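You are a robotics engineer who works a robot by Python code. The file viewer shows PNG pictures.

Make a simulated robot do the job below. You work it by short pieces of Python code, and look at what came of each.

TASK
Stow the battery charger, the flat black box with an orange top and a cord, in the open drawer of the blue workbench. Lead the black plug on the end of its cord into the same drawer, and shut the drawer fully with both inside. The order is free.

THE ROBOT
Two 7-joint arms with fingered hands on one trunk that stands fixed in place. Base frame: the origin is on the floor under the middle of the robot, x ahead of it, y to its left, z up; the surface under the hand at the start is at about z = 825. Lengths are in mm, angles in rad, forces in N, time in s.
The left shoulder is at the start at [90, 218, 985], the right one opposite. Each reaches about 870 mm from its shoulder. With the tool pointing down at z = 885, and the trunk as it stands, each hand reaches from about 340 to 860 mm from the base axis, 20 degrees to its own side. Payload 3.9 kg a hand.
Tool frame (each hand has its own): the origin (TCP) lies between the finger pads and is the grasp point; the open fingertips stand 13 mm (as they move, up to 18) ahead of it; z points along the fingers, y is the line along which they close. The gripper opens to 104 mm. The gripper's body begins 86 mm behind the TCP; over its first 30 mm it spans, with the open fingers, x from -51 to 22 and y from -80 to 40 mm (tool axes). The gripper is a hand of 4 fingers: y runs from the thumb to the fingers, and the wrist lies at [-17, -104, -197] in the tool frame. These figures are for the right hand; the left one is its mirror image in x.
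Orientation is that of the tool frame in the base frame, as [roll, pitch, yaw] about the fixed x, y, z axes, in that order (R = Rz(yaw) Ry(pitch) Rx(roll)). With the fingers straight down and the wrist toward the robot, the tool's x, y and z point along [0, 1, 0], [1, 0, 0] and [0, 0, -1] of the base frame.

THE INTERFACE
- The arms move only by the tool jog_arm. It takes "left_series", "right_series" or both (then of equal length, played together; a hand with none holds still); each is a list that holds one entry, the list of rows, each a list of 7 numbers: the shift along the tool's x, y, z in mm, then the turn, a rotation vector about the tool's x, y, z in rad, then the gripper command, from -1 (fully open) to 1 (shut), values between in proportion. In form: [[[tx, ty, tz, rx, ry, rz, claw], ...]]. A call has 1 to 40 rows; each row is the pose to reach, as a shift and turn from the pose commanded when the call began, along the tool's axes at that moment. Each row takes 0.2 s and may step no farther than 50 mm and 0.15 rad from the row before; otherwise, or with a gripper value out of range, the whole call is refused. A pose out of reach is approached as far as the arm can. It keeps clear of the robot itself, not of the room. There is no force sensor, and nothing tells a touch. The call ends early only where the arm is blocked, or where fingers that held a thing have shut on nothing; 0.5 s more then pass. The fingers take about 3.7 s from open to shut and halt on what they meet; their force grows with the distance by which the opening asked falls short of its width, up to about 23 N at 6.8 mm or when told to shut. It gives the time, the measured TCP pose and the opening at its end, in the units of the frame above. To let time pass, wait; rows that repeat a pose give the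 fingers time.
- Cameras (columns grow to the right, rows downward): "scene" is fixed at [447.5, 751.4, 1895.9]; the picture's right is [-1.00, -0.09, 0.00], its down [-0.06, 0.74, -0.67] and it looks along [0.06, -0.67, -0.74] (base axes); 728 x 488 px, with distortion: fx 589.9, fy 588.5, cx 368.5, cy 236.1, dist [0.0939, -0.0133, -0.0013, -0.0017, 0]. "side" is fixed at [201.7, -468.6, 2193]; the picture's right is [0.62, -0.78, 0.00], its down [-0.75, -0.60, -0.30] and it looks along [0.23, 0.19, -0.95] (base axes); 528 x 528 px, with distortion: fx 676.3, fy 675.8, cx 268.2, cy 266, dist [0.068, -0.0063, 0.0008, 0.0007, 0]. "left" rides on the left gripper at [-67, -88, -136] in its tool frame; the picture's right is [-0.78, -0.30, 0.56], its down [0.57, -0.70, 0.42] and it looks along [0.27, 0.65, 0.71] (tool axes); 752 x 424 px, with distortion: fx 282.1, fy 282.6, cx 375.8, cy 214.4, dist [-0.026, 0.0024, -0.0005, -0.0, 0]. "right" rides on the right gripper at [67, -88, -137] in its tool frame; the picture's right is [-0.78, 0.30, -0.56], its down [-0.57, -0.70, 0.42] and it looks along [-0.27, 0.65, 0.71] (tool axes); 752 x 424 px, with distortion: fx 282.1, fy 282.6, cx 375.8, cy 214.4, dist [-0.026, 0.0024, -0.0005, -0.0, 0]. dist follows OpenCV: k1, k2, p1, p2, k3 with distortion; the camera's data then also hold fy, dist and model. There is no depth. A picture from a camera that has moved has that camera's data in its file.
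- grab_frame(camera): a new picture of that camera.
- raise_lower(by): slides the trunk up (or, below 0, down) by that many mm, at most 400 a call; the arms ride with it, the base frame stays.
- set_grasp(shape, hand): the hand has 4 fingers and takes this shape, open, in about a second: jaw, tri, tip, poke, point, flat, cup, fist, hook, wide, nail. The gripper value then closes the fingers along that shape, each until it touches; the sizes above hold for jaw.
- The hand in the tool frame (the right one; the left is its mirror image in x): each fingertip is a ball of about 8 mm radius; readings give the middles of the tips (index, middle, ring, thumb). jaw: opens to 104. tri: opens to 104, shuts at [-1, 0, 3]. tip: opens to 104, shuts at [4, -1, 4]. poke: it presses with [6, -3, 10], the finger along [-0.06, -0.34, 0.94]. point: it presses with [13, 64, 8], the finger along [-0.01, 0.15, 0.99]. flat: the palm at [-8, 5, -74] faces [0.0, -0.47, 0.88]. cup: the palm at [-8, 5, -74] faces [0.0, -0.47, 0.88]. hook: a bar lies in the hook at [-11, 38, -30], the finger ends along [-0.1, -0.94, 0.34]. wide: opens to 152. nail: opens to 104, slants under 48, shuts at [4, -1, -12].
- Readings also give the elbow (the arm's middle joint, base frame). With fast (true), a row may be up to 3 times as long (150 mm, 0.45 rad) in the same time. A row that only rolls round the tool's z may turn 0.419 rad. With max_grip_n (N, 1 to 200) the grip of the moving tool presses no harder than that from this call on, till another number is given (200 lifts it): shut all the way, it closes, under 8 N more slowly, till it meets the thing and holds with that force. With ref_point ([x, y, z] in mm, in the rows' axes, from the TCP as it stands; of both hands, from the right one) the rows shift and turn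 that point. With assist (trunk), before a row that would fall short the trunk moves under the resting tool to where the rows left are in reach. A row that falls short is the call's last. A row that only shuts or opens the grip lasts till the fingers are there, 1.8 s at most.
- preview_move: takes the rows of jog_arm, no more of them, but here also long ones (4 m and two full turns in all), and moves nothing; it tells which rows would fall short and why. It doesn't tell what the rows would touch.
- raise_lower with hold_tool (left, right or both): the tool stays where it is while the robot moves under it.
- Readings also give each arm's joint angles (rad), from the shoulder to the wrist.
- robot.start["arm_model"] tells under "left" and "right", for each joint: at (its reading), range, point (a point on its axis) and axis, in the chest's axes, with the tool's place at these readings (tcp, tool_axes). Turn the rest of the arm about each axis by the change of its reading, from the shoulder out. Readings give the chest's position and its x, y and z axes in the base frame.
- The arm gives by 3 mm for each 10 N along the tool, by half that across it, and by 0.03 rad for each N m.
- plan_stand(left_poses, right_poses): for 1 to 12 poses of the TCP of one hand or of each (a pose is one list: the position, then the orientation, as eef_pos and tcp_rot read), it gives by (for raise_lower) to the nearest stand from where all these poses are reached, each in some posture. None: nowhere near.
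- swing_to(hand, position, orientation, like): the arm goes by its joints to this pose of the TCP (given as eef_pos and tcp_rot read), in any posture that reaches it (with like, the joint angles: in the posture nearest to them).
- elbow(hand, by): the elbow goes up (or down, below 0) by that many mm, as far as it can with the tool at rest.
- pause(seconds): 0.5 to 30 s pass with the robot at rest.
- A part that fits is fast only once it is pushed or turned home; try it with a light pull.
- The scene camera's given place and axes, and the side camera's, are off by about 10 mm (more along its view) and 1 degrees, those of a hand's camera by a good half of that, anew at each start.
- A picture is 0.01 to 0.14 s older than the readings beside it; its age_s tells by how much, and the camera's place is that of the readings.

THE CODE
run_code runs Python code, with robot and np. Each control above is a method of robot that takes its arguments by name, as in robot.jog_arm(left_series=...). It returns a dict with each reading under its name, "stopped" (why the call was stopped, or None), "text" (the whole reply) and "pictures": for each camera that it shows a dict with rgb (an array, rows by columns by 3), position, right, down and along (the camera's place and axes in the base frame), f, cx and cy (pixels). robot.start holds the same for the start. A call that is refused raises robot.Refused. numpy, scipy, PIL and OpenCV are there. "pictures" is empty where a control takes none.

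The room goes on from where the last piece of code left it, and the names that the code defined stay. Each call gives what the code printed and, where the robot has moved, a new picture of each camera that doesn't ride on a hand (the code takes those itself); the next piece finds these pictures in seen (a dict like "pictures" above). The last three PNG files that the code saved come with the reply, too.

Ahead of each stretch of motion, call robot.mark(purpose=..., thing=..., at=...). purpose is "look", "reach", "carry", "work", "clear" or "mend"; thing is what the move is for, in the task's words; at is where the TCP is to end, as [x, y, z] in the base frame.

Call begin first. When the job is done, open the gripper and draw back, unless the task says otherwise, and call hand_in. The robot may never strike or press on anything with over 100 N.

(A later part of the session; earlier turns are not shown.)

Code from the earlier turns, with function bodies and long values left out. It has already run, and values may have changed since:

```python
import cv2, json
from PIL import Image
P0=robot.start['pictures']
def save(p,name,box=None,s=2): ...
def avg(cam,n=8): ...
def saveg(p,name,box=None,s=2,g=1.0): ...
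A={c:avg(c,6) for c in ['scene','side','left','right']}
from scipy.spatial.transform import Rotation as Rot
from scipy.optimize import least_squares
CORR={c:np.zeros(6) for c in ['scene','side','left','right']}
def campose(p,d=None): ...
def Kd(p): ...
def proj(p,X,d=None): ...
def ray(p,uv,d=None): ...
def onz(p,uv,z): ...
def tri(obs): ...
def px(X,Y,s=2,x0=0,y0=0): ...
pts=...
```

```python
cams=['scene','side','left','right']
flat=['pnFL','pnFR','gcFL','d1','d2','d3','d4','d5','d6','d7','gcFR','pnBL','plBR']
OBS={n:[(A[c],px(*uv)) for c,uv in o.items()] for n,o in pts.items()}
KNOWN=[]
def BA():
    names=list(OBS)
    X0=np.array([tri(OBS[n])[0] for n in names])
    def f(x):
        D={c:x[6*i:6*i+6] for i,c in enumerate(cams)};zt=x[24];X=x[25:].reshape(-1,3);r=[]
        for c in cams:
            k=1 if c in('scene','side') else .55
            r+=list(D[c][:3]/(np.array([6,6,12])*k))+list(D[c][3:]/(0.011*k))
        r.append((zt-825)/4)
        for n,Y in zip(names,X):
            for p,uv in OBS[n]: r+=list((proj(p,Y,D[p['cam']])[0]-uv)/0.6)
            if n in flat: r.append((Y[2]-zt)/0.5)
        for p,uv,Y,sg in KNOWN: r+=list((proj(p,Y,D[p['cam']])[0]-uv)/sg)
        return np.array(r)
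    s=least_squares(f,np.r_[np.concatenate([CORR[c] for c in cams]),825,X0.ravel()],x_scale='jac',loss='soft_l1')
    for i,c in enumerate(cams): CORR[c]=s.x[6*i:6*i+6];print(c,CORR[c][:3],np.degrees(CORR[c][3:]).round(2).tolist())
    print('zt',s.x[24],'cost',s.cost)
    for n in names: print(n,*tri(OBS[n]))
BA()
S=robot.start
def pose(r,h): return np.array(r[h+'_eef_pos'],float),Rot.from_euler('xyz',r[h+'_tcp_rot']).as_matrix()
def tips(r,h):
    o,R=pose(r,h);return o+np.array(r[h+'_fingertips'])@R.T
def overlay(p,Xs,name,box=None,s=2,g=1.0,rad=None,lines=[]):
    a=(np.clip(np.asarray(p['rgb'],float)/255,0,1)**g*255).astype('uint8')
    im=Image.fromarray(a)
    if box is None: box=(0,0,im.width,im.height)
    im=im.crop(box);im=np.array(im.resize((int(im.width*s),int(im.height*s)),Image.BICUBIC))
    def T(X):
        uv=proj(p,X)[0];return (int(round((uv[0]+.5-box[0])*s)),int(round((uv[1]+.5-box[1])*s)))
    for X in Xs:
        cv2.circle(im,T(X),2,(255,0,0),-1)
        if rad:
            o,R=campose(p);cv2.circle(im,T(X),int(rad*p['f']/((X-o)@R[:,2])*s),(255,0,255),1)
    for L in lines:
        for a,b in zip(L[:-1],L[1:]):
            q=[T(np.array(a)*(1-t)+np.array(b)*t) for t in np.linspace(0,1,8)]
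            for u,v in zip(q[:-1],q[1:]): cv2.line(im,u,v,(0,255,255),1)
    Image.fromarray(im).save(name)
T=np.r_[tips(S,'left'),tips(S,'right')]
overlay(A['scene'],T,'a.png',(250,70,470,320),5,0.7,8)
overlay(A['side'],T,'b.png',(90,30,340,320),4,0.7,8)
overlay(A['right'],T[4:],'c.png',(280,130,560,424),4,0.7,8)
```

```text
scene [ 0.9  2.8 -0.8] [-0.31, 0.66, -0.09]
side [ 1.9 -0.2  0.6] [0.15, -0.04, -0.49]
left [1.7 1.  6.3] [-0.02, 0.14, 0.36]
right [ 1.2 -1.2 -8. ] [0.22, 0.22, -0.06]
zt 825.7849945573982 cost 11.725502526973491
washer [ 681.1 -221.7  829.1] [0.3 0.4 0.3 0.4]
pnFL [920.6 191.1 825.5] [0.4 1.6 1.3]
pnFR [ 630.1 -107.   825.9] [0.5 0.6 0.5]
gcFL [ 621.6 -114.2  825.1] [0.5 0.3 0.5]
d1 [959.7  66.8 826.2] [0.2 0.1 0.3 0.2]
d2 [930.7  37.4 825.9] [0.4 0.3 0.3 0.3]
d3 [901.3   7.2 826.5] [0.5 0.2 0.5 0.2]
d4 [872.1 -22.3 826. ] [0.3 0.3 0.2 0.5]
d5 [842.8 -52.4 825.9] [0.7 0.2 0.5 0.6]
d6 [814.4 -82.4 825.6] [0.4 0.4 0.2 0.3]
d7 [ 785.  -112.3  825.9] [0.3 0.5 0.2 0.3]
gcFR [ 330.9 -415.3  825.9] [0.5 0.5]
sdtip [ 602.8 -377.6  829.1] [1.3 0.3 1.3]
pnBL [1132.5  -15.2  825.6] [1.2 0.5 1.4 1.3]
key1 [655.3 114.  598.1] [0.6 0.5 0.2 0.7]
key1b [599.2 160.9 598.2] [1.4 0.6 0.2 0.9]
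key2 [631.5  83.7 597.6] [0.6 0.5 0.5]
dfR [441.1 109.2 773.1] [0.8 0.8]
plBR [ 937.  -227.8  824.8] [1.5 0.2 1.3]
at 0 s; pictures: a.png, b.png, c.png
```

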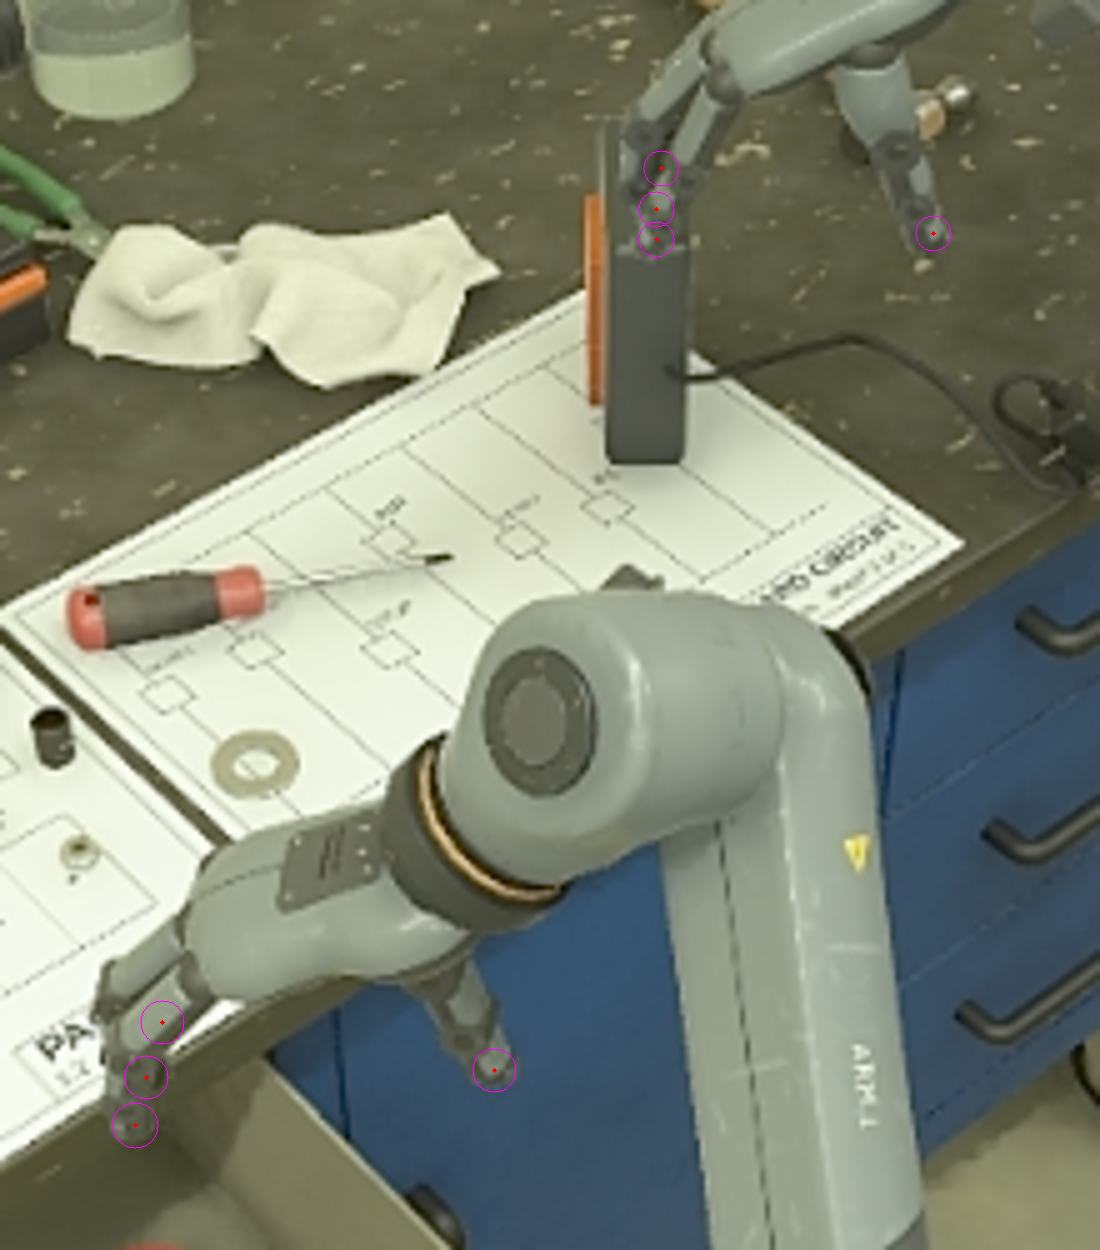

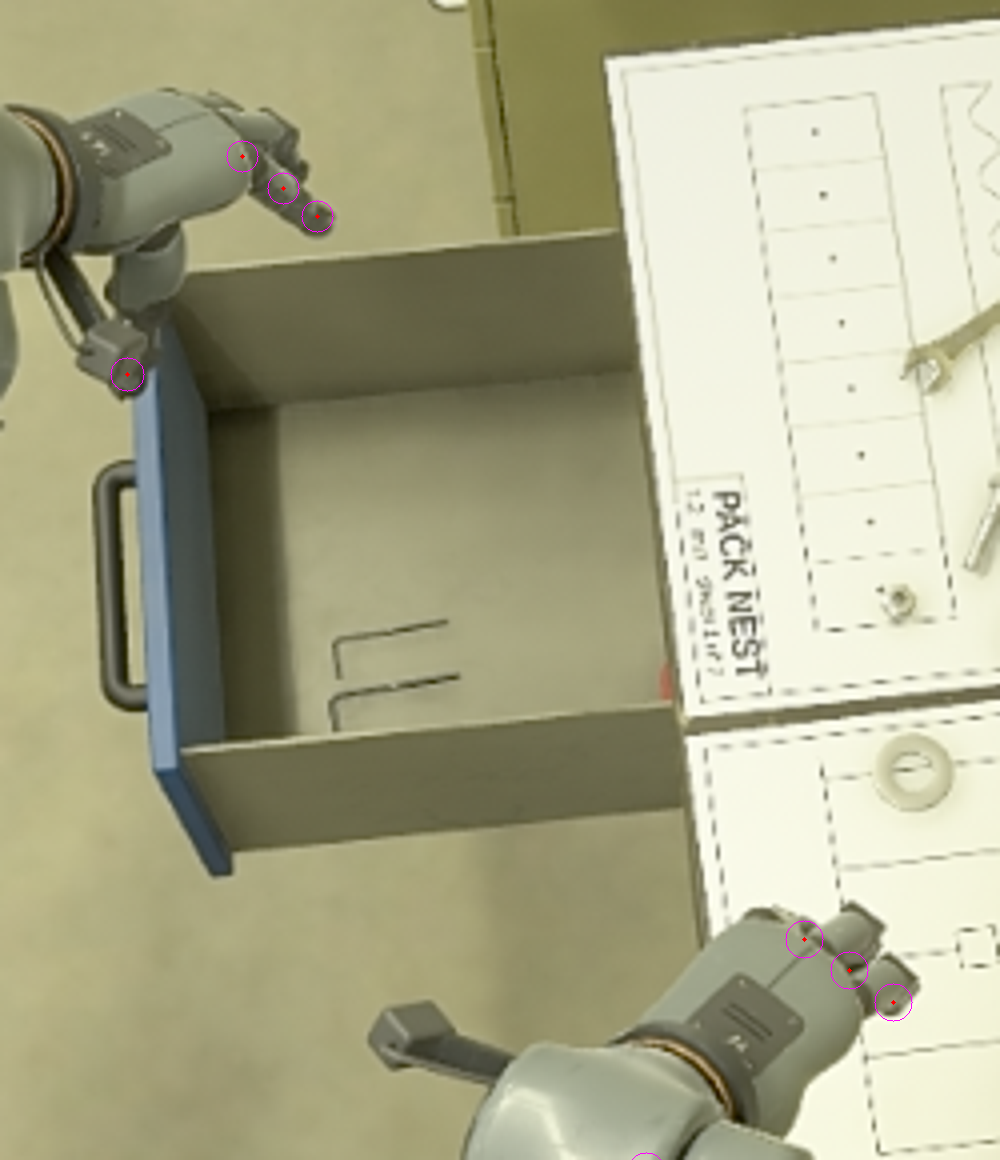

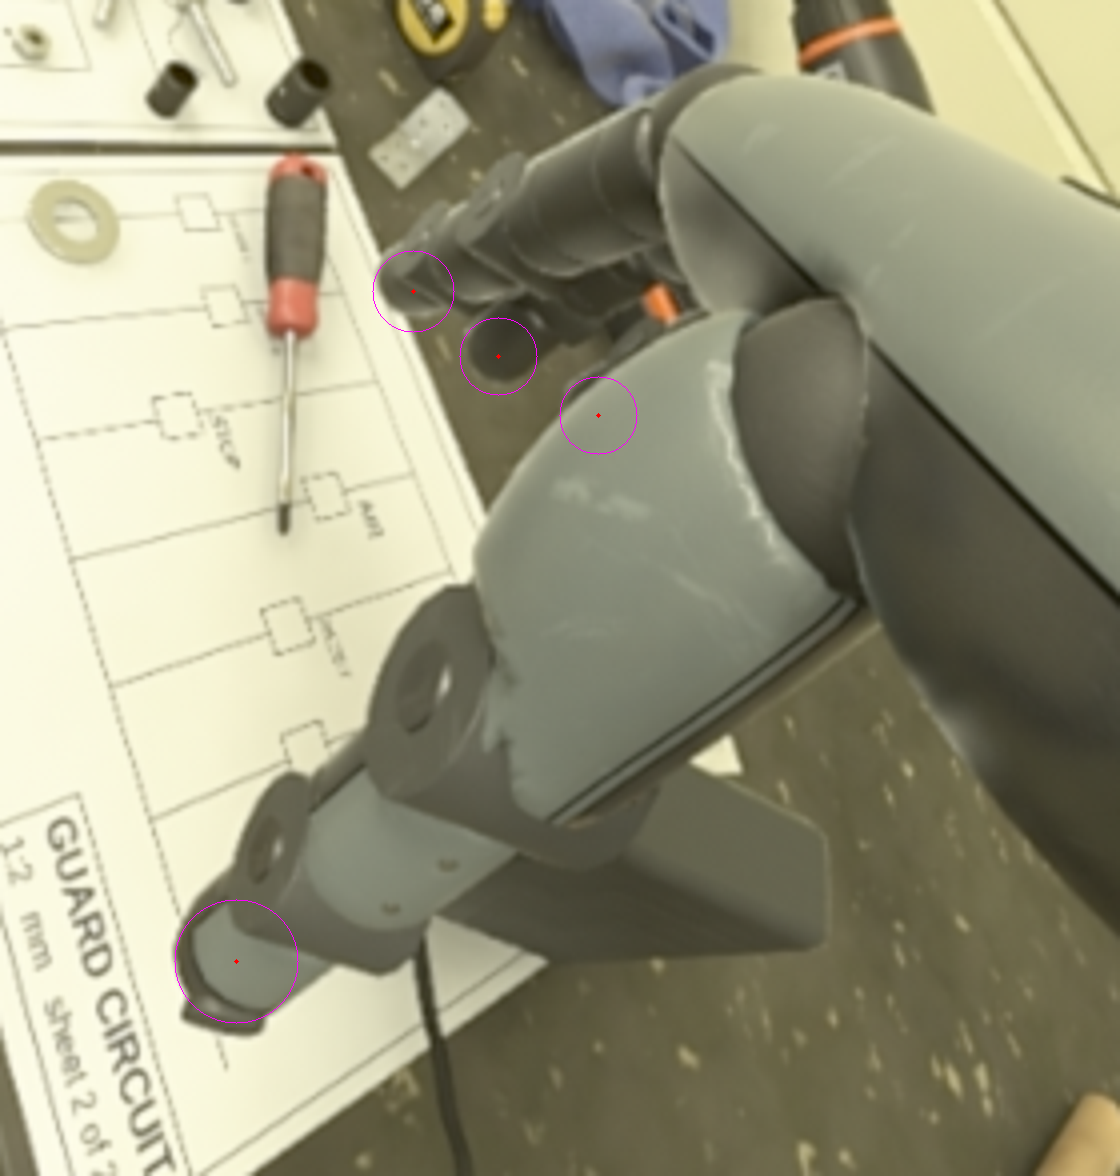

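```python
sc,sd,rc,lc=A['scene'],A['side'],A['right'],A['left']
s6=lambda X,Y:px(X,Y,6,260,310); c9=lambda X,Y:px(X,Y,9,350,85); s12=lambda X,Y:px(X,Y,12,270,410); c5=lambda X,Y:px(X,Y,5,140,260); s4=lambda X,Y:px(X,Y,4,90,30)
print('charger bottom', onz(sd,s6(556,318),826),onz(sd,s6(853,513),826),onz(sc,c9(192,702),826),onz(sc,c9(332,702),826))
print('top near', tri([(sd,s6(610,243)),(sc,c9(342,315))]),tri([(sd,s6(680,135)),(sc,c9(192,318))]))
print('top far', tri([(sd,s6(1015,343)),(sc,c9(182,75))]))
print('top far2', tri([(sd,s6(942,457)),(rc,px(828,948,4,280,130))]),tri([(sd,s6(1015,343)),(rc,px(828,833,4,280,130))]))
print('orange',tri([(sd,s6(735,150)),(sc,c9(155,340))]),tri([(sd,s6(905,258)),(sc,c9(153,214))]))
print('cord exit',onz(sc,c9(305,530),870))
cord=[onz(sd,s6(*u),z) for u,z in [((600,258),868),((555,252),866),((510,280),855),((490,380),835),((505,500),829),((530,590),829),((500,655),829),((400,695),829),((300,722),829),((170,730),829),((133,790),829),((170,855),829)]]
print(np.array(cord)); print(sum(np.linalg.norm(a-b) for a,b in zip(cord,cord[1:])))
print('plug',tri([(sd,s12(345,590)),(sc,c9(1050,635))]), 'relief end',tri([(sd,s12(432,465)),(sc,c9(980,560))]),'loop',tri([(sd,s12(505,295)),(sc,c9(895,580))]))
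for u in [(195,635),(360,762),(497,555),(330,432),(285,505),(437,620)]: print(onz(sd,s12(*u),850))
print('drawer front top', [onz(sc,c5(*u),773) for u in [(575,1022),(590,1047),(1248,500),(1266,520)]])
print('side top R', tri([(sd,s4(183,748)),(sc,c5(1214,520))]))
print('front bottom R', tri([(sd,s4(214,875)),(sc,c5(1255,718))]))
print('handle',tri([(sd,s4(108,478)),(sc,c5(897,1012))]),tri([(sd,s4(117,697)),(sc,c5(1165,792))]))
print('handle base',tri([(sd,s4(160,475)),(sc,c5(843,962))]))
print('tape',tri([(lc,px(1118,450)),(sc,c5(699,347))]))
print('floor',[onz(sd,s4(*u),596) for u in [(208,412),(635,370)]])
print('side tops', [onz(sd,s4(*u),760) for u in [(190,273),(620,230),(183,748),(675,706)]],[onz(sc,c5(*u),760) for u in [(222,480),(600,995),(815,110),(1214,520)]])
print('keys',[onz(lc,px(*u),598) for u in [(1107,616),(1100,725),(1143,738),(1036,690)]])
```

```text
charger bottom [ 486.2 -462.1  826. ] [ 496.5 -576.8  826. ] [ 525.6 -460.2  826. ] [ 483.4 -464.   826. ]
top near (array([ 485. , -461.9,  970.9]), array([0.2, 0.2])) (array([ 526.3, -458.7,  969.2]), array([0.9, 0.9]))
top far (array([ 538.3, -573.8,  969. ]), array([0.6, 0.6]))
top far2 (array([ 495.2, -575.6,  976.3]), array([0.9, 0.9])) (array([ 536.1, -573. ,  976. ]), array([0.4, 0.4]))
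orange (array([ 538.3, -474.4,  948.9]), array([0.5, 0.5])) (array([ 543.9, -534.6,  948. ]), array([0.3, 0.3]))
cord exit [ 494.5 -490.3  870. ]
[[ 502.4 -461.7  868. ]
 [ 495.1 -449.   866. ]
 [ 480.7 -442.9  855. ]
 [ 453.9 -457.5  835. ]
 [ 426.5 -485.2  829. ]
 [ 408.4 -509.1  829. ]
 [ 385.5 -514.   829. ]
 [ 354.7 -496.4  829. ]
 [ 327.3 -476.3  829. ]
 [ 298.6 -445.1  829. ]
 [ 276.3 -447.5  829. ]
 [ 268.1 -469.3  829. ]]
320.7452713603002
plug (array([ 269.9, -492.2,  844.3]), array([0.5, 0.5])) relief end (array([ 293.1, -491. ,  872.3]), array([0.8, 0.8])) loop (array([ 319.3, -483.9,  869.2]), array([0.7, 0.7]))
[ 249.9 -478.   850. ]
[ 251.4 -509.9  850. ]
[ 289.5 -507.6  850. ]
[ 287.5 -475.5  850. ]
[ 274.3 -476.8  850. ]
[ 275.8 -506.2  850. ]
drawer front top [array([680.7, 347.5, 773. ]), array([673.2, 356.1, 773. ]), array([442.2, 109.4, 773. ]), array([434. , 118.3, 773. ])]
side top R (array([455.3, 116.8, 766.5]), array([0.9, 0.9]))
front bottom R (array([433.4, 117.8, 588.7]), array([1.5, 1.5]))
handle (array([570.5, 303.8, 689. ]), array([0.2, 0.2])) (array([468.8, 202.4, 686.2]), array([0.8, 0.8]))
handle base (array([594.8, 283.6, 683.1]), array([1., 1.]))
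tape (array([725.2, -48.2, 612.2]), array([1.3, 1.3]))
floor [array([670.1, 333.7, 596. ]), array([871.2, 136.5, 596. ])]
side tops [array([684.1, 321.4, 760. ]), array([869.6, 141.2, 760. ]), array([455.6, 119.6, 760. ]), array([651.4, -80.2, 760. ])] [array([882.5, 126.8, 760. ]), array([676.2, 332.3, 760. ]), array([661. , -91.4, 760. ]), array([456.2, 112.9, 760. ])]
keys [array([608.4,  53. , 598. ]), array([538.2, 111.4, 598. ]), array([517.8,  88.5, 598. ]), array([582.6, 141.6, 598. ])]
at 0 s; pictures: none, as the robot has not moved
```

```python
from scipy.spatial.transform import Slerp
from scipy.interpolate import CubicSpline
ang=np.radians(45.3)
U=np.array([np.cos(ang),np.sin(ang),0]);N=np.array([np.sin(ang),-np.cos(ang),0]);Z=np.array([0,0,1.]);O=np.array([452,119,0.])
def D(a,b,z): return O+a*U+b*N+z*Z
def toD(X): X=np.array(X)-O;return np.array([X@U,X@N,X[2]])
R0=np.array([[0,1,0],[1,0,0],[0,0,-1.]]).T
def ori(yaw,pitch=0,roll=0):
    # yaw about base z; pitch>0 swings the fingers forward (toward tool y); roll about tool y
    return Rot.from_euler('z',yaw,degrees=True).as_matrix()@R0@Rot.from_euler('x',-pitch,degrees=True).as_matrix()@Rot.from_euler('y',roll,degrees=True).as_matrix()
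def P6(p,R): return [float(v) for v in p]+[float(v) for v in Rot.from_matrix(R).as_euler('xyz')]
def rows(cur,poses):
    p0,Rc=cur
    return [[float(v) for v in np.r_[Rc.T@(p-p0),Rot.from_matrix(Rc.T@R).as_rotvec(),g]] for p,R,g in poses]
print(ori(0,20)[:,2])
for nm,p,R in [('grasp',[514,-500,932],ori(5.4)),('high',[372,-572,1390],ori(45)),('over',D(230,160,1350),ori(45)),('over2',D(250,150,1100),ori(45)),('place',D(190,195,702),ori(45)),('place',D(220,195,702),ori(45)),('place',D(160,195,702),ori(45))]:
    print(nm,np.array(p),robot.plan_stand(right_poses=[P6(p,R)])['text'])
cl=pose(S,'left');cr=pose(S,'right')
print(toD([520,253,688]),toD([630,-107,826]),toD([920.6,191,826]))
for pitch in (20,35):
    ps=[(D(155,-130,900),ori(-44.7,pitch),-1),(D(145,-110,660),ori(-44.7,pitch),-1),(D(145,50,660),ori(-44.7,pitch),-1),(D(145,250,660),ori(-44.7,pitch),-1)]
    print(robot.preview_move(left_series=[rows(cl,ps)])['text'])
# charger box overlay
cy=np.radians(5.4);CT=np.array([np.cos(cy),np.sin(cy),0]);CS=np.array([-np.sin(cy),np.cos(cy),0]);CC=np.array([511,-518,826.])
def boxl(C,ex,ey,ez,lo,hi):
    c=lambda i,j,k:C+ex*(lo[0],hi[0])[i]+ey*(lo[1],hi[1])[j]+ez*(lo[2],hi[2])[k]
    L=[[c(0,0,k),c(1,0,k),c(1,1,k),c(0,1,k),c(0,0,k)] for k in(0,1)]
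    return L+[[c(i,j,0),c(i,j,1)] for i in(0,1) for j in(0,1)]
def chl(C,T_,S_,Z_): return boxl(C,T_,S_,Z_,(-21,-58,0),(21,58,149))+boxl(C,T_,S_,Z_,(21,-19,26),(31,41,123))
overlay(sc,[],'a.png',(350,85,420,175),11,0.6,lines=chl(CC,CT,CS,Z))
overlay(sd,[],'b.png',(335,320,440,405),10,0.6,lines=chl(CC,CT,CS,Z))
```

```text
[ 0.3  0.  -0.9]
grasp [ 514 -500  932] by: 0.0
high [ 372 -572 1390] by: 500.0
over [ 727.5  169.9 1350. ] by: None
over2 [ 734.5  191.2 1100. ] by: None
place [724.3 116.9 702. ] by: None
place [745.4 138.2 702. ] by: None
place [703.1  95.6 702. ] by: None
[143.1 -45.9 688. ] [-35.4 285.5 826. ] [380.8 282.4 826. ]
every row is in reach
left fingertips at the last pose, as now bent (base frame): [[764.0, -2.0, 677.0], [781.0, 13.0, 677.0], [797.0, 32.0, 681.0], [692.0, 86.0, 639.0]]
every row is in reach
left fingertips at the last pose, as now bent (base frame): [[759.0, 3.0, 691.0], [776.0, 18.0, 691.0], [791.0, 37.0, 694.0], [697.0, 80.0, 625.0]]
at 0 s; pictures: scene, side, a.png, b.png
```

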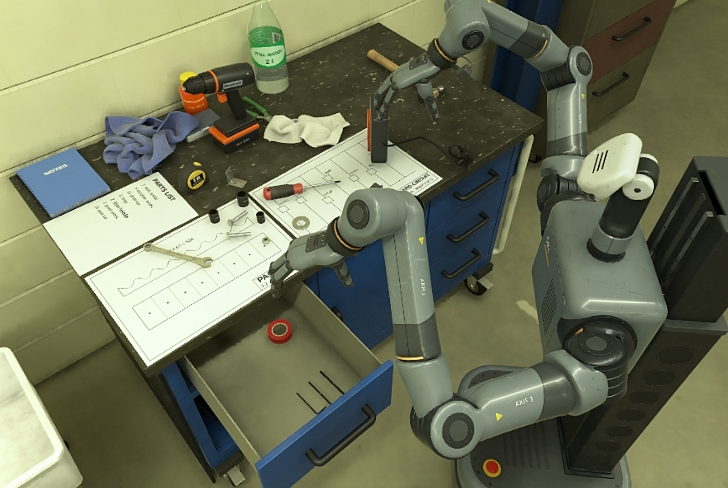

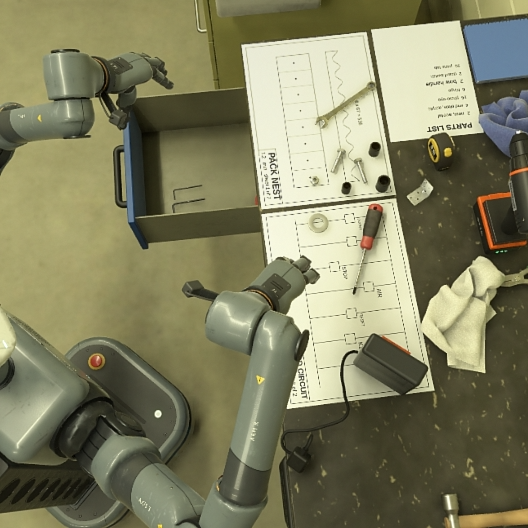

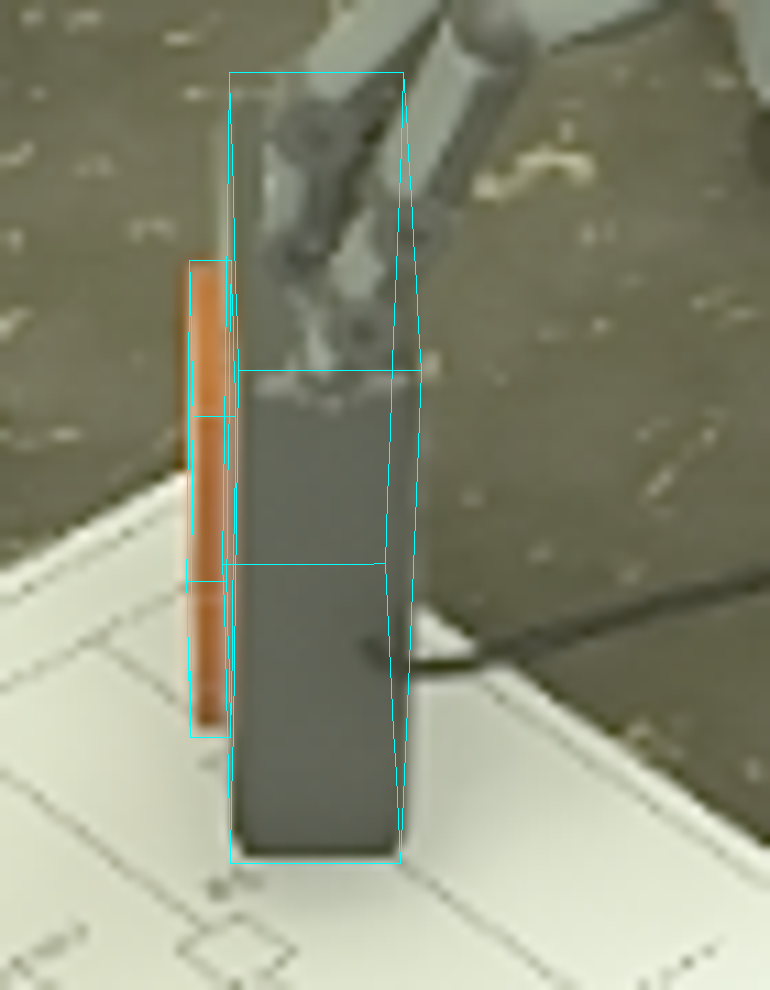

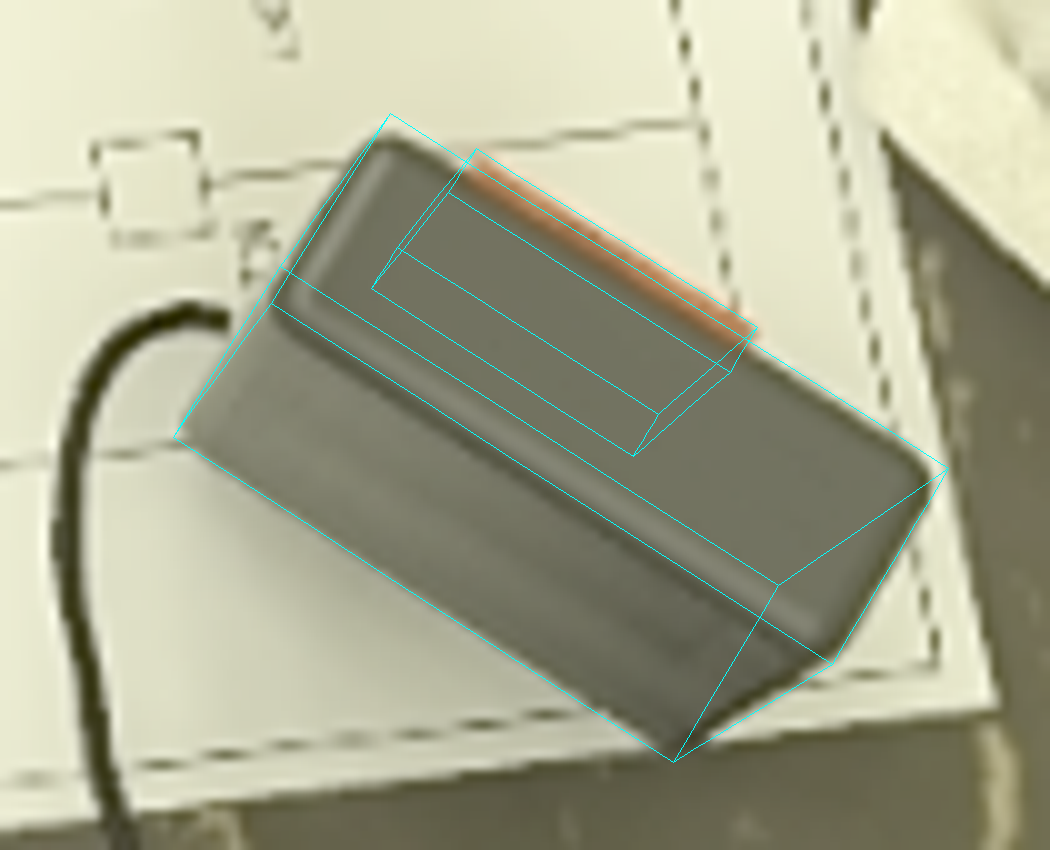

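```python
AM=S['arm_model']
def fk(h,q,chz=968.3):
    m=AM[h];R=np.eye(3);t=np.zeros(3);J=[]
    for i in range(7):
        a=np.array(m['axis'][i]);a=a/np.linalg.norm(a);p=np.array(m['point'][i])
        J.append(R@p+t)
        Ri=Rot.from_rotvec(a*(q[i]-m['at'][i])).as_matrix()
        t=R@(p-Ri@p)+t;R=R@Ri
    off=np.array([-.7,-.7,chz])
    return R@np.array(m['tcp'])+t+off,R@np.array(m['tool_axes']).T,np.array(J)+off
def ik(h,p,R,chz=968.3,q0=None,margin=0.03,w=1.0):
    m=AM[h];rg=np.array(m['range']);q0=np.array(m['at'] if q0 is None else q0)
    lo,hi=rg[:,0]+margin,rg[:,1]-margin
    def f(q):
        pp,RR,_=fk(h,q,chz);return np.r_[pp-p,300*Rot.from_matrix(RR@R.T).as_rotvec(),w*(q-q0)]
    s=least_squares(f,np.clip(q0,lo+1e-3,hi-1e-3),bounds=(lo,hi),max_nfev=60)
    return s.x,np.linalg.norm(s.fun[:3]),np.degrees(np.linalg.norm(s.fun[3:6])/300)
p,R,J=fk('right',AM['right']['at']);print(J,np.linalg.norm(J[3]-J[1]),np.linalg.norm(J[5]-J[3]))
for (a,b) in [(190,195),(190,120),(100,215),(70,215)]:
  for yaw in (45,20,0,-45):
    q,e,er=ik('right',D(a,b,702),ori(yaw),chz=900)
    J=fk('right',q,900)[2]
    print(a,b,yaw,np.round(q,2).tolist(),round(e,1),round(er,1),round(np.linalg.norm(J[5]-J[1])),robot.plan_stand(right_poses=[P6(D(a,b,702),ori(yaw))])['text'])
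```

```text
[[  69.1 -154.2  968.4]
 [  74.3 -223.5  969. ]
 [  69.1 -298.1 1013. ]
 [  80.3 -464.  1132.2]
 [ 166.  -450.9 1204.7]
 [ 330.5 -312.6 1311.1]
 [ 363.6 -312.6 1267.2]] 290.7068798635492 342.82241758671495
190 195 45 [-1.12, 2.54, 1.13, 1.78, -1.26, 0.3, -2.97] 241.9 17.2 405 by: None
190 195 20 [-1.12, 2.54, 1.18, 1.76, -1.49, 0.42, -2.46] 244.2 16.7 407 by: None
190 195 0 [-1.12, 2.54, 1.24, 1.79, -1.7, 0.59, -1.99] 250.6 19.4 400 by: None
190 195 -45 [-1.12, 2.54, 1.29, 1.81, -1.72, 0.94, -1.33] 277.7 28.8 395 by: None
190 120 45 [-1.12, 2.54, 1.17, 1.85, -1.23, 0.31, -2.97] 246.9 16.2 389 by: None
190 120 20 [-1.12, 2.54, 1.25, 1.86, -1.6, 0.47, -2.29] 250.5 17.6 383 by: -100.0
190 120 0 [-1.12, 2.54, 1.3, 1.89, -1.74, 0.64, -1.88] 258.1 20.8 377 by: None
190 120 -45 [-1.12, 2.54, 1.34, 1.9, -1.71, 0.98, -1.25] 286.4 30.4 373 by: None
100 215 45 [-1.12, 2.54, 1.1, 1.78, -1.28, 0.35, -2.97] 164.6 13.9 404 by: 0.0
100 215 20 [-1.12, 2.54, 1.14, 1.76, -1.48, 0.46, -2.5] 166.9 12.3 409 by: 0.0
100 215 0 [-1.12, 2.54, 1.21, 1.79, -1.7, 0.64, -2.01] 174.6 14.7 400 by: 0.0
100 215 -45 [-1.12, 2.54, 1.27, 1.82, -1.73, 1.03, -1.33] 206.6 23.0 393 by: -100.0
70 215 45 [-1.12, 2.54, 1.09, 1.79, -1.29, 0.36, -2.97] 139.6 12.6 403 by: 0.0
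70 215 20 [-1.12, 2.54, 1.14, 1.76, -1.48, 0.48, -2.49] 141.9 10.8 407 by: 0.0
70 215 0 [-1.12, 2.54, 1.2, 1.8, -1.71, 0.67, -2.0] 150.3 13.0 398 by: 0.0
70 215 -45 [-1.12, 2.54, 1.27, 1.83, -1.73, 1.06, -1.32] 184.3 21.0 390 by: 0.0
at 0 s; pictures: scene, side
```

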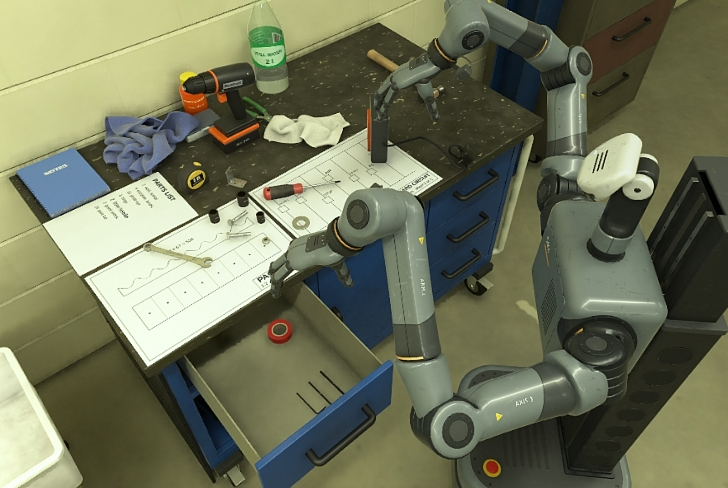

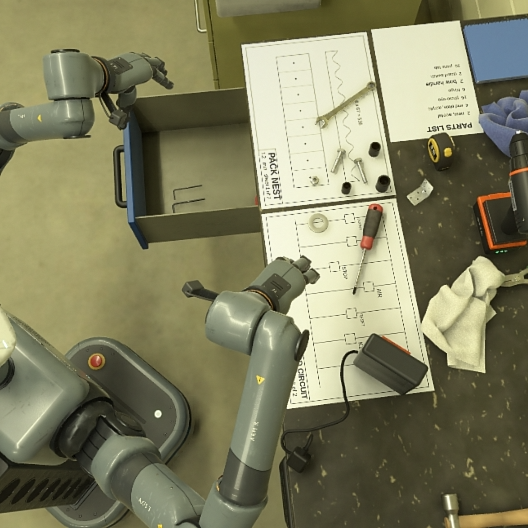

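```python
rng=np.random.default_rng(0)
def iks(h,p,R,chz=968.3,n=14):
    rg=np.array(AM[h]['range']);out=[]
    for i in range(n):
        q0=rg.mean(1)+(rng.random(7)-.5)*(rg[:,1]-rg[:,0])*.9
        q,e,er=ik(h,p,R,chz,q0,w=0.3)
        out.append((e+5*er,q))
    out.sort(key=lambda x:x[0]);return out
for nm,p,R,cz in [('grasp',np.array([514,-500,932.]),ori(5.4),968),('p1',D(100,215,702),ori(45),968),('p2',D(190,150,702),ori(35),900),('p3',D(80,215,702),ori(-45),968)]:
    print(nm)
    for e,q in iks('right',p,R,cz,12)[:9]:
        J=fk('right',q,cz)[2];print('  ',round(e,1),np.round(q,2).tolist(),'elbow',J[3],round(np.linalg.norm(J[5]-J[1])))
g=[(np.array([514,-500,1020.]),ori(5.4),-1),(np.array([514,-500,932.]),ori(5.4),-1),(np.array([514,-500,1100.]),ori(5.4),-1)]
for yaw in (45,20,-45):
    ps=g+[(D(100,215,1000),ori(yaw),-1),(D(100,215,850),ori(yaw),-1),(D(100,215,702),ori(yaw),-1)]
    r=robot.preview_move(right_series=[rows(cr,ps)]);print(r['text'])
print(r.keys())
```

```text
grasp
   0.0 [-0.5, 1.81, 0.65, 1.39, -1.18, 1.14, 2.86] elbow [  80.  -503.1 1045.3] 491
   0.0 [2.15, 0.29, 1.97, 1.49, -1.48, -1.46, -1.4] elbow [ 335.4 -193.4 1146.9] 469
   0.0 [0.58, 0.88, 0.71, 1.51, -2.37, 1.98, 2.7] elbow [ 226.1 -443.8  851.2] 476
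   0.0 [1.49, 2.03, -1.46, 1.52, -1.07, 1.05, 2.81] elbow [  74.3 -494.  1076.4] 468
   0.0 [0.45, 2.21, -0.44, 1.8, 2.2, -0.86, -0.04] elbow [  65.9 -461.9 1135.3] 478
   0.0 [2.43, 0.47, 2.29, 1.48, -1.86, -1.15, -1.37] elbow [ 280.5 -222.3 1215.3] 472
   0.0 [2.31, 0.34, 2.12, 1.87, 1.58, 1.31, 1.37] elbow [ 307.6 -194.4 1186.1] 471
   0.0 [0.87, 2.1, -0.77, 1.85, 2.02, -0.96, 0.04] elbow [  63.2 -481.3 1103.7] 473
   102.6 [-0.19, 1.67, 0.54, 1.64, -1.58, 1.25, -2.97] elbow [  82.2 -510.9 1009.2] 436
p1
   0.0 [0.95, 0.31, -0.72, 1.34, 0.81, -1.18, 0.1] elbow [ 335.1 -250.2  829.5] 561
   0.0 [1.05, 0.44, -0.92, 1.36, 0.96, -1.06, 0.2] elbow [ 347.7 -274.7  861.3] 560
   0.0 [0.99, 0.32, -0.52, 1.02, -2.23, 1.14, 2.86] elbow [ 343.2 -252.   844.4] 560
   0.0 [0.87, 0.12, -0.48, 1.29, 0.6, -1.29, -0.05] elbow [ 317.4 -207.8  801.2] 562
   0.0 [1.84, 0.51, -2.31, 1.14, -0.25, 0.34, 2.52] elbow [ 371.2 -234.8 1059.9] 559
   0.1 [1.09, 0.47, -0.97, 1.37, 1.0, -1.03, 0.23] elbow [ 350.9 -280.   871.4] 560
   29.8 [1.97, -0.37, 2.54, 0.83, -1.41, -0.93, -1.04] elbow [ 316.2  -35.8 1011.8] 582
   46.5 [1.5, 0.65, -1.57, 1.17, -1.57, 0.64, -2.97] elbow [ 371.2 -290.2  989.3] 530
   46.5 [1.5, 0.65, -1.57, 1.17, -1.57, 0.64, -2.97] elbow [ 371.2 -290.2  989.3] 530
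p2
   0.0 [1.42, 0.22, -1.13, 1.04, 1.04, -1.04, 0.53] elbow [ 374.1 -179.3  872.7] 603
   0.0 [1.63, 0.3, -1.49, 1.08, 1.36, -0.84, 0.63] elbow [ 378.2 -183.4  930.1] 603
   0.0 [1.98, 0.16, -2.43, 0.78, -0.23, 0.53, 2.97] elbow [ 357.2 -131.9  998.9] 603
   0.0 [1.98, 0.16, -2.43, 0.78, -0.23, 0.53, 2.97] elbow [ 357.2 -131.9  998.9] 603
   0.0 [1.34, 0.15, -0.96, 1.02, 0.89, -1.12, 0.46] elbow [ 367.5 -168.4  848.4] 604
   0.0 [1.48, 0.25, -1.24, 1.06, 1.13, -0.98, 0.57] elbow [ 376.7 -183.2  888.5] 603
   9.3 [1.23, -0.11, -0.05, 0.72, -2.83, 1.23, 2.97] elbow [ 348.5 -126.9  822. ] 608
   27.5 [1.9, -0.37, 2.54, 0.32, -1.96, -0.87, -0.21] elbow [320.5 -40.4 929.1] 626
   38.1 [1.68, -0.12, 2.54, 0.06, 1.09, 0.93, 2.85] elbow [ 361.1 -116.3  896.7] 636
p3
   0.0 [1.55, 0.32, -1.61, 1.24, 1.09, -1.55, 2.09] elbow [ 379.2 -196.5  972.5] 580
   0.0 [0.9, -0.37, 0.08, 1.17, 2.33, 1.69, -2.16] elbow [282.5 -86.3 810.1] 584
   0.0 [1.29, 0.24, -1.25, 1.18, 0.69, -1.73, 1.93] elbow [ 366.9 -195.8  900.7] 581
   0.0 [1.77, 0.24, -1.87, 0.84, -1.67, 1.34, -1.36] elbow [ 372.3 -158.7 1024.3] 580
   0.0 [1.79, 0.28, -1.93, 1.26, 1.41, -1.34, 2.17] elbow [ 373.3 -170.  1032.1] 580
   0.0 [1.71, 0.26, -1.75, 0.84, -1.8, 1.39, -1.37] elbow [ 375.  -166.6 1012.7] 580
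   0.0 [1.88, 0.24, -2.05, 1.26, 1.54, -1.25, 2.18] elbow [ 366.5 -152.9 1052. ] 581
   0.0 [1.29, 0.24, -1.25, 1.18, 0.69, -1.73, 1.93] elbow [ 366.8 -195.7  900.5] 581
   57.0 [1.9, -0.37, 2.54, 0.58, 0.46, 1.14, -1.91] elbow [320.7 -40.6 996.4] 631
right hand would fall short: row 1, 2, 3, 4, 5, 6 (row 1: joint 7 at its end (1 is at the shoulder); short by 120.0 mm and 0.052 rad; another posture of the arm reaches the last pose; with assist the robot looks for a place from which the rows are in reach)
right fingertips at the last pose, as now bent (base frame): [[709.0, 91.0, 701.0], [726.0, 75.0, 700.0], [743.0, 58.0, 704.0], [634.0, -2.0, 703.0]]
right hand would fall short: row 1, 2, 3, 4 (row 1: joint 7 at its end (1 is at the shoulder); short by 120.0 mm and 0.052 rad; another posture of the arm reaches the last pose; with assist the robot looks for a place from which the rows are in reach)
right fingertips at the last pose, as now bent (base frame): [[728.0, 72.0, 701.0], [736.0, 51.0, 700.0], [744.0, 28.0, 704.0], [620.0, 20.0, 703.0]]
right hand would fall short: row 1, 2, 3, 4, 5, 6 (row 1: joint 7 at its end (1 is at the shoulder); short by 120.0 mm and 0.052 rad; another posture of the arm reaches the last pose; with assist the robot looks for a place from which the rows are in reach)
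right fingertips at the last pose, as now bent (base frame): [[726.0, 7.0, 701.0], [711.0, -9.0, 700.0], [693.0, -26.0, 704.0], [634.0, 83.0, 703.0]]
dict_keys(['stopped', 'text', 'right hand would fall short', 'right fingertips at the last pose, as now bent (base frame)', 'pictures'])
at 0 s; pictures: scene, side
```

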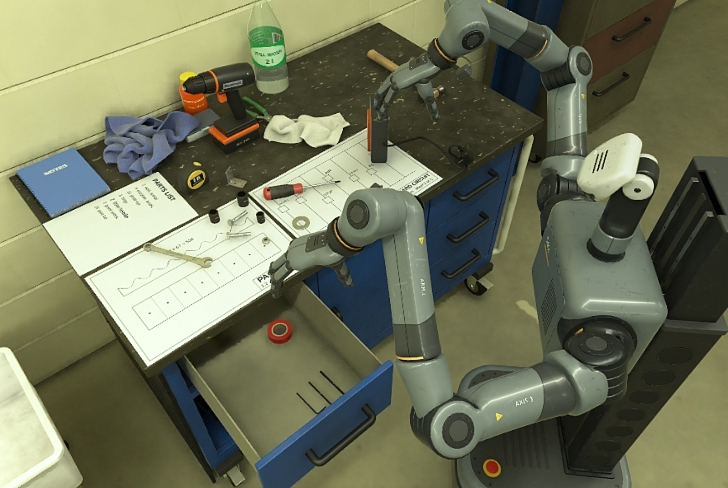

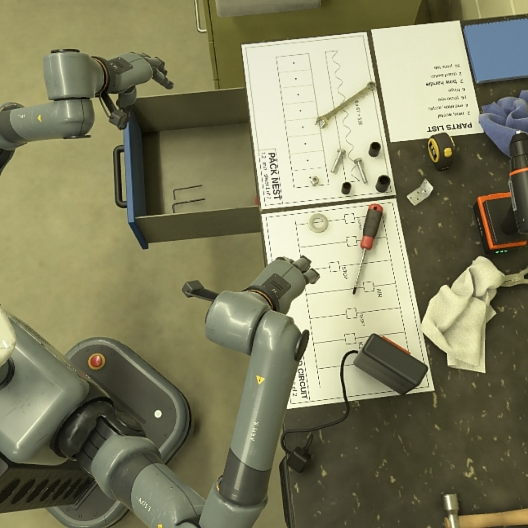

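```python
RG=ori(5.4)
PG=CC+5*CT+18*CS+np.array([0,0,106.]);print(PG)
PRE=PG+np.array([0,0,125.])+25*CS
qs=np.array(AM['right']['at'])
hp=np.array([[12,70,10],[-45,70,10],[0,-68,10],[67,-88,-137],[-51,40,-100],[0,0,0]])
for q0 in ([0.5,2.0,-0.4,1.8,2.0,-1.0,0],[0.8,1.7,-0.6,1.8,1.6,-1.3,0],[1.0,1.3,-0.7,1.8,1.2,-1.6,0],[1.2,1.1,-0.8,1.8,1.0,-1.8,0],[1.5,1.3,-1.2,1.8,1.3,-1.5,0],[0.1,1.8,0.3,1.8,1.7,-1.3,0]):
    q,e,er=ik('right',PRE,RG,q0=q0)
    tr=[fk('right',qs+(q-qs)*t) for t in np.linspace(0,1,21)]
    Pp=np.array([t[0] for t in tr]);zmin=min((t[0]+hp@t[1].T)[:,2].min() for t in tr)
    print(np.round(q,2).tolist(),round(e,1),'elbow',tr[-1][2][3],'len',np.linalg.norm(np.diff(Pp,axis=0),axis=1).sum().round(),'zmin',zmin.round(),'mid',Pp[5],Pp[10],Pp[15])
    # follow the planned carry
    way=[(PG,RG),(PG+[-20,-20,150],ori(5,10)),(np.array([340,-580,1360.]),ori(0,45)),(np.array([500,-300,1370.]),ori(5,45)),(np.array([560,-30,1330.]),ori(15,45)),(D(200,130,1120),ori(20,35)),(D(200,180,950),ori(10,20)),(D(155,205,800),ori(0,0)),(D(155,210,702),ori(0,0))]
    for p,R in way:
        q,e,er=ik('right',p,R,q0=q,margin=.1);print('      ',np.round(q,2).tolist(),round(e,1),round(er,1))
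```

```text
[ 514.3 -499.6  932. ]
[0.77, 1.9, -0.23, 1.66, 1.89, -1.41, 0.15] 0.0 elbow [ 102.7 -491.8 1080.3] len 1104.0 zmin 1047.0 mid [ 457.5 -179.4 1323.5] [ 502.9 -374.9 1480.2] [ 573.4 -560.2 1296.5]
       [0.69, 2.13, -0.62, 1.83, 2.08, -0.92, 0.01] 0.0 0.0
       [0.85, 2.19, -0.5, 1.64, 2.2, -1.11, -0.07] 0.0 0.0
       [1.09, 2.31, -0.23, 1.17, 2.26, -1.25, -0.2] 0.0 0.0
       [0.41, 2.47, 0.37, 1.58, 2.1, -0.81, 0.47] 0.0 0.0
       [-0.61, 2.47, 1.52, 1.79, 1.31, -0.87, 1.11] 39.8 4.5
       [-1.02, 2.47, 1.45, 2.04, 0.71, -0.55, 1.59] 194.3 13.3
       [-1.05, 2.47, 1.26, 2.1, 0.77, -0.6, 1.65] 213.7 15.6
       [-1.05, 2.47, 1.1, 2.16, 1.01, -0.64, 1.65] 223.7 18.0
       [-1.05, 2.47, 0.94, 2.19, 0.81, -0.55, 1.8] 259.8 16.9
[0.96, 1.92, -0.44, 1.67, 1.9, -1.4, 0.15] 0.0 elbow [ 100.6 -490.9 1084.1] len 1102.0 zmin 1047.0 mid [ 457.5 -181.8 1322.9] [ 502.4 -377.9 1479.4] [ 572.4 -562.6 1296. ]
       [0.84, 2.11, -0.75, 1.84, 2.03, -0.95, 0.03] 0.0 0.0
       [0.99, 2.15, -0.6, 1.65, 2.13, -1.15, -0.05] 0.0 0.0
       [1.15, 2.26, -0.21, 1.19, 2.17, -1.29, -0.16] 0.0 0.0
       [0.41, 2.47, 0.37, 1.58, 2.1, -0.81, 0.47] 0.0 0.0
       [-0.61, 2.47, 1.52, 1.79, 1.31, -0.87, 1.11] 39.8 4.5
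       [-1.02, 2.47, 1.45, 2.04, 0.71, -0.55, 1.59] 194.3 13.3
       [-1.05, 2.47, 1.26, 2.1, 0.77, -0.6, 1.65] 213.7 15.6
       [-1.05, 2.47, 1.1, 2.16, 1.01, -0.64, 1.65] 223.7 18.0
       [-1.05, 2.47, 0.94, 2.19, 0.81, -0.55, 1.8] 259.8 16.9
[0.71, 1.43, 0.2, 1.66, 1.45, -1.81, 0.19] 0.0 elbow [ 181.3 -495.4  984.7] len 1186.0 zmin 1047.0 mid [ 447.4 -197.4 1358.7] [ 452.3 -440.  1505.1] [ 542.8 -602.5 1288.3]
       [0.3, 1.21, 0.43, 1.82, 1.27, -1.69, 0.1] 0.0 0.0
       [0.55, 1.41, 0.47, 1.65, 1.4, -1.76, 0.08] 0.0 0.0
       [0.79, 1.9, 0.63, 1.2, 1.64, -1.57, -0.05] 0.0 0.0
       [0.24, 2.31, 0.66, 1.59, 1.88, -0.94, 0.55] 0.0 0.0
       [-0.62, 2.47, 1.52, 1.79, 1.31, -0.87, 1.11] 39.8 4.5
       [-1.02, 2.47, 1.45, 2.04, 0.71, -0.55, 1.59] 194.3 13.3
       [-1.05, 2.47, 1.26, 2.1, 0.77, -0.6, 1.65] 213.7 15.6
       [-1.05, 2.47, 1.1, 2.16, 1.01, -0.64, 1.65] 223.7 18.0
       [-1.05, 2.47, 0.94, 2.19, 0.81, -0.55, 1.8] 259.8 16.9
[0.8, 1.24, 0.27, 1.66, 1.25, -1.98, 0.15] 0.0 elbow [ 221.5 -477.3  956.4] len 1230.0 zmin 1047.0 mid [ 441.4 -208.1 1374.1] [ 426.1 -472.7 1511.4] [ 526.8 -625.  1279.5]
       [0.42, 1.06, 0.45, 1.82, 1.12, -1.83, 0.04] 0.0 0.0
       [0.7, 1.25, 0.48, 1.65, 1.23, -1.9, 0.04] 0.0 0.0
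       [0.92, 1.88, 0.51, 1.21, 1.62, -1.58, -0.05] 0.0 0.0
       [0.28, 2.33, 0.6, 1.59, 1.91, -0.92, 0.54] 0.0 0.0
       [-0.62, 2.47, 1.52, 1.79, 1.31, -0.87, 1.11] 39.8 4.5
       [-1.02, 2.47, 1.45, 2.04, 0.71, -0.55, 1.59] 194.3 13.3
       [-1.05, 2.47, 1.26, 2.1, 0.77, -0.6, 1.65] 213.7 15.6
       [-1.05, 2.47, 1.1, 2.16, 1.01, -0.64, 1.65] 223.7 18.0
       [-1.05, 2.47, 0.94, 2.19, 0.81, -0.55, 1.8] 259.8 16.9
[1.62, 1.93, -1.11, 1.71, 1.88, -1.39, 0.15] 0.0 elbow [  98.5 -490.5 1088. ] len 1100.0 zmin 1047.0 mid [ 457.6 -193.2 1324.2] [ 497.2 -396.1 1478.8] [ 568.1 -575.2 1292.7]
       [1.47, 2.06, -1.32, 1.88, 1.89, -1.03, 0.08] 0.0 0.0
       [1.63, 2.07, -1.13, 1.7, 1.96, -1.25, 0.01] 0.0 0.0
       [2.01, 1.99, -0.69, 1.29, 1.73, -1.51, -0.06] 0.0 0.0
       [1.97, 1.62, -0.78, 1.74, 1.42, -1.31, 0.61] 0.0 0.0
       [2.06, 1.08, -0.98, 1.74, 1.1, -1.27, 1.01] 0.0 0.0
       [1.92, 0.5, -1.26, 1.33, 0.84, -1.03, 1.18] 0.0 0.0
       [1.75, 0.42, -1.37, 1.27, 0.87, -1.11, 1.26] 0.0 0.0
       [1.59, 0.37, -1.4, 1.18, 1.04, -1.21, 1.26] 0.0 0.0
       [1.46, 0.3, -1.5, 1.1, 0.93, -1.08, 1.33] 0.0 0.0
[0.6, 1.77, 0.04, 1.65, 1.77, -1.52, 0.18] 0.0 elbow [ 120.2 -499.3 1051.8] len 1123.0 zmin 1047.0 mid [ 455.6 -181.4 1332.2] [ 491.9 -386.9 1487.9] [ 567.2 -567.4 1296.7]
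       [0.1, 1.44, 0.43, 1.82, 1.47, -1.48, 0.14] 0.0 0.0
       [0.29, 1.61, 0.54, 1.64, 1.61, -1.56, 0.09] 0.0 0.0
       [0.59, 1.91, 0.81, 1.19, 1.64, -1.56, -0.06] 0.0 0.0
       [0.15, 2.27, 0.78, 1.59, 1.82, -0.98, 0.56] 0.0 0.0
       [-0.62, 2.47, 1.52, 1.79, 1.31, -0.87, 1.11] 39.8 4.5
       [-1.02, 2.47, 1.45, 2.04, 0.71, -0.55, 1.59] 194.3 13.3
       [-1.05, 2.47, 1.26, 2.1, 0.77, -0.6, 1.65] 213.7 15.6
       [-1.05, 2.47, 1.1, 2.16, 1.01, -0.64, 1.65] 223.7 18.0
       [-1.05, 2.47, 0.94, 2.19, 0.81, -0.55, 1.8] 259.8 16.9
at 0 s; pictures: none, as the robot has not moved
```

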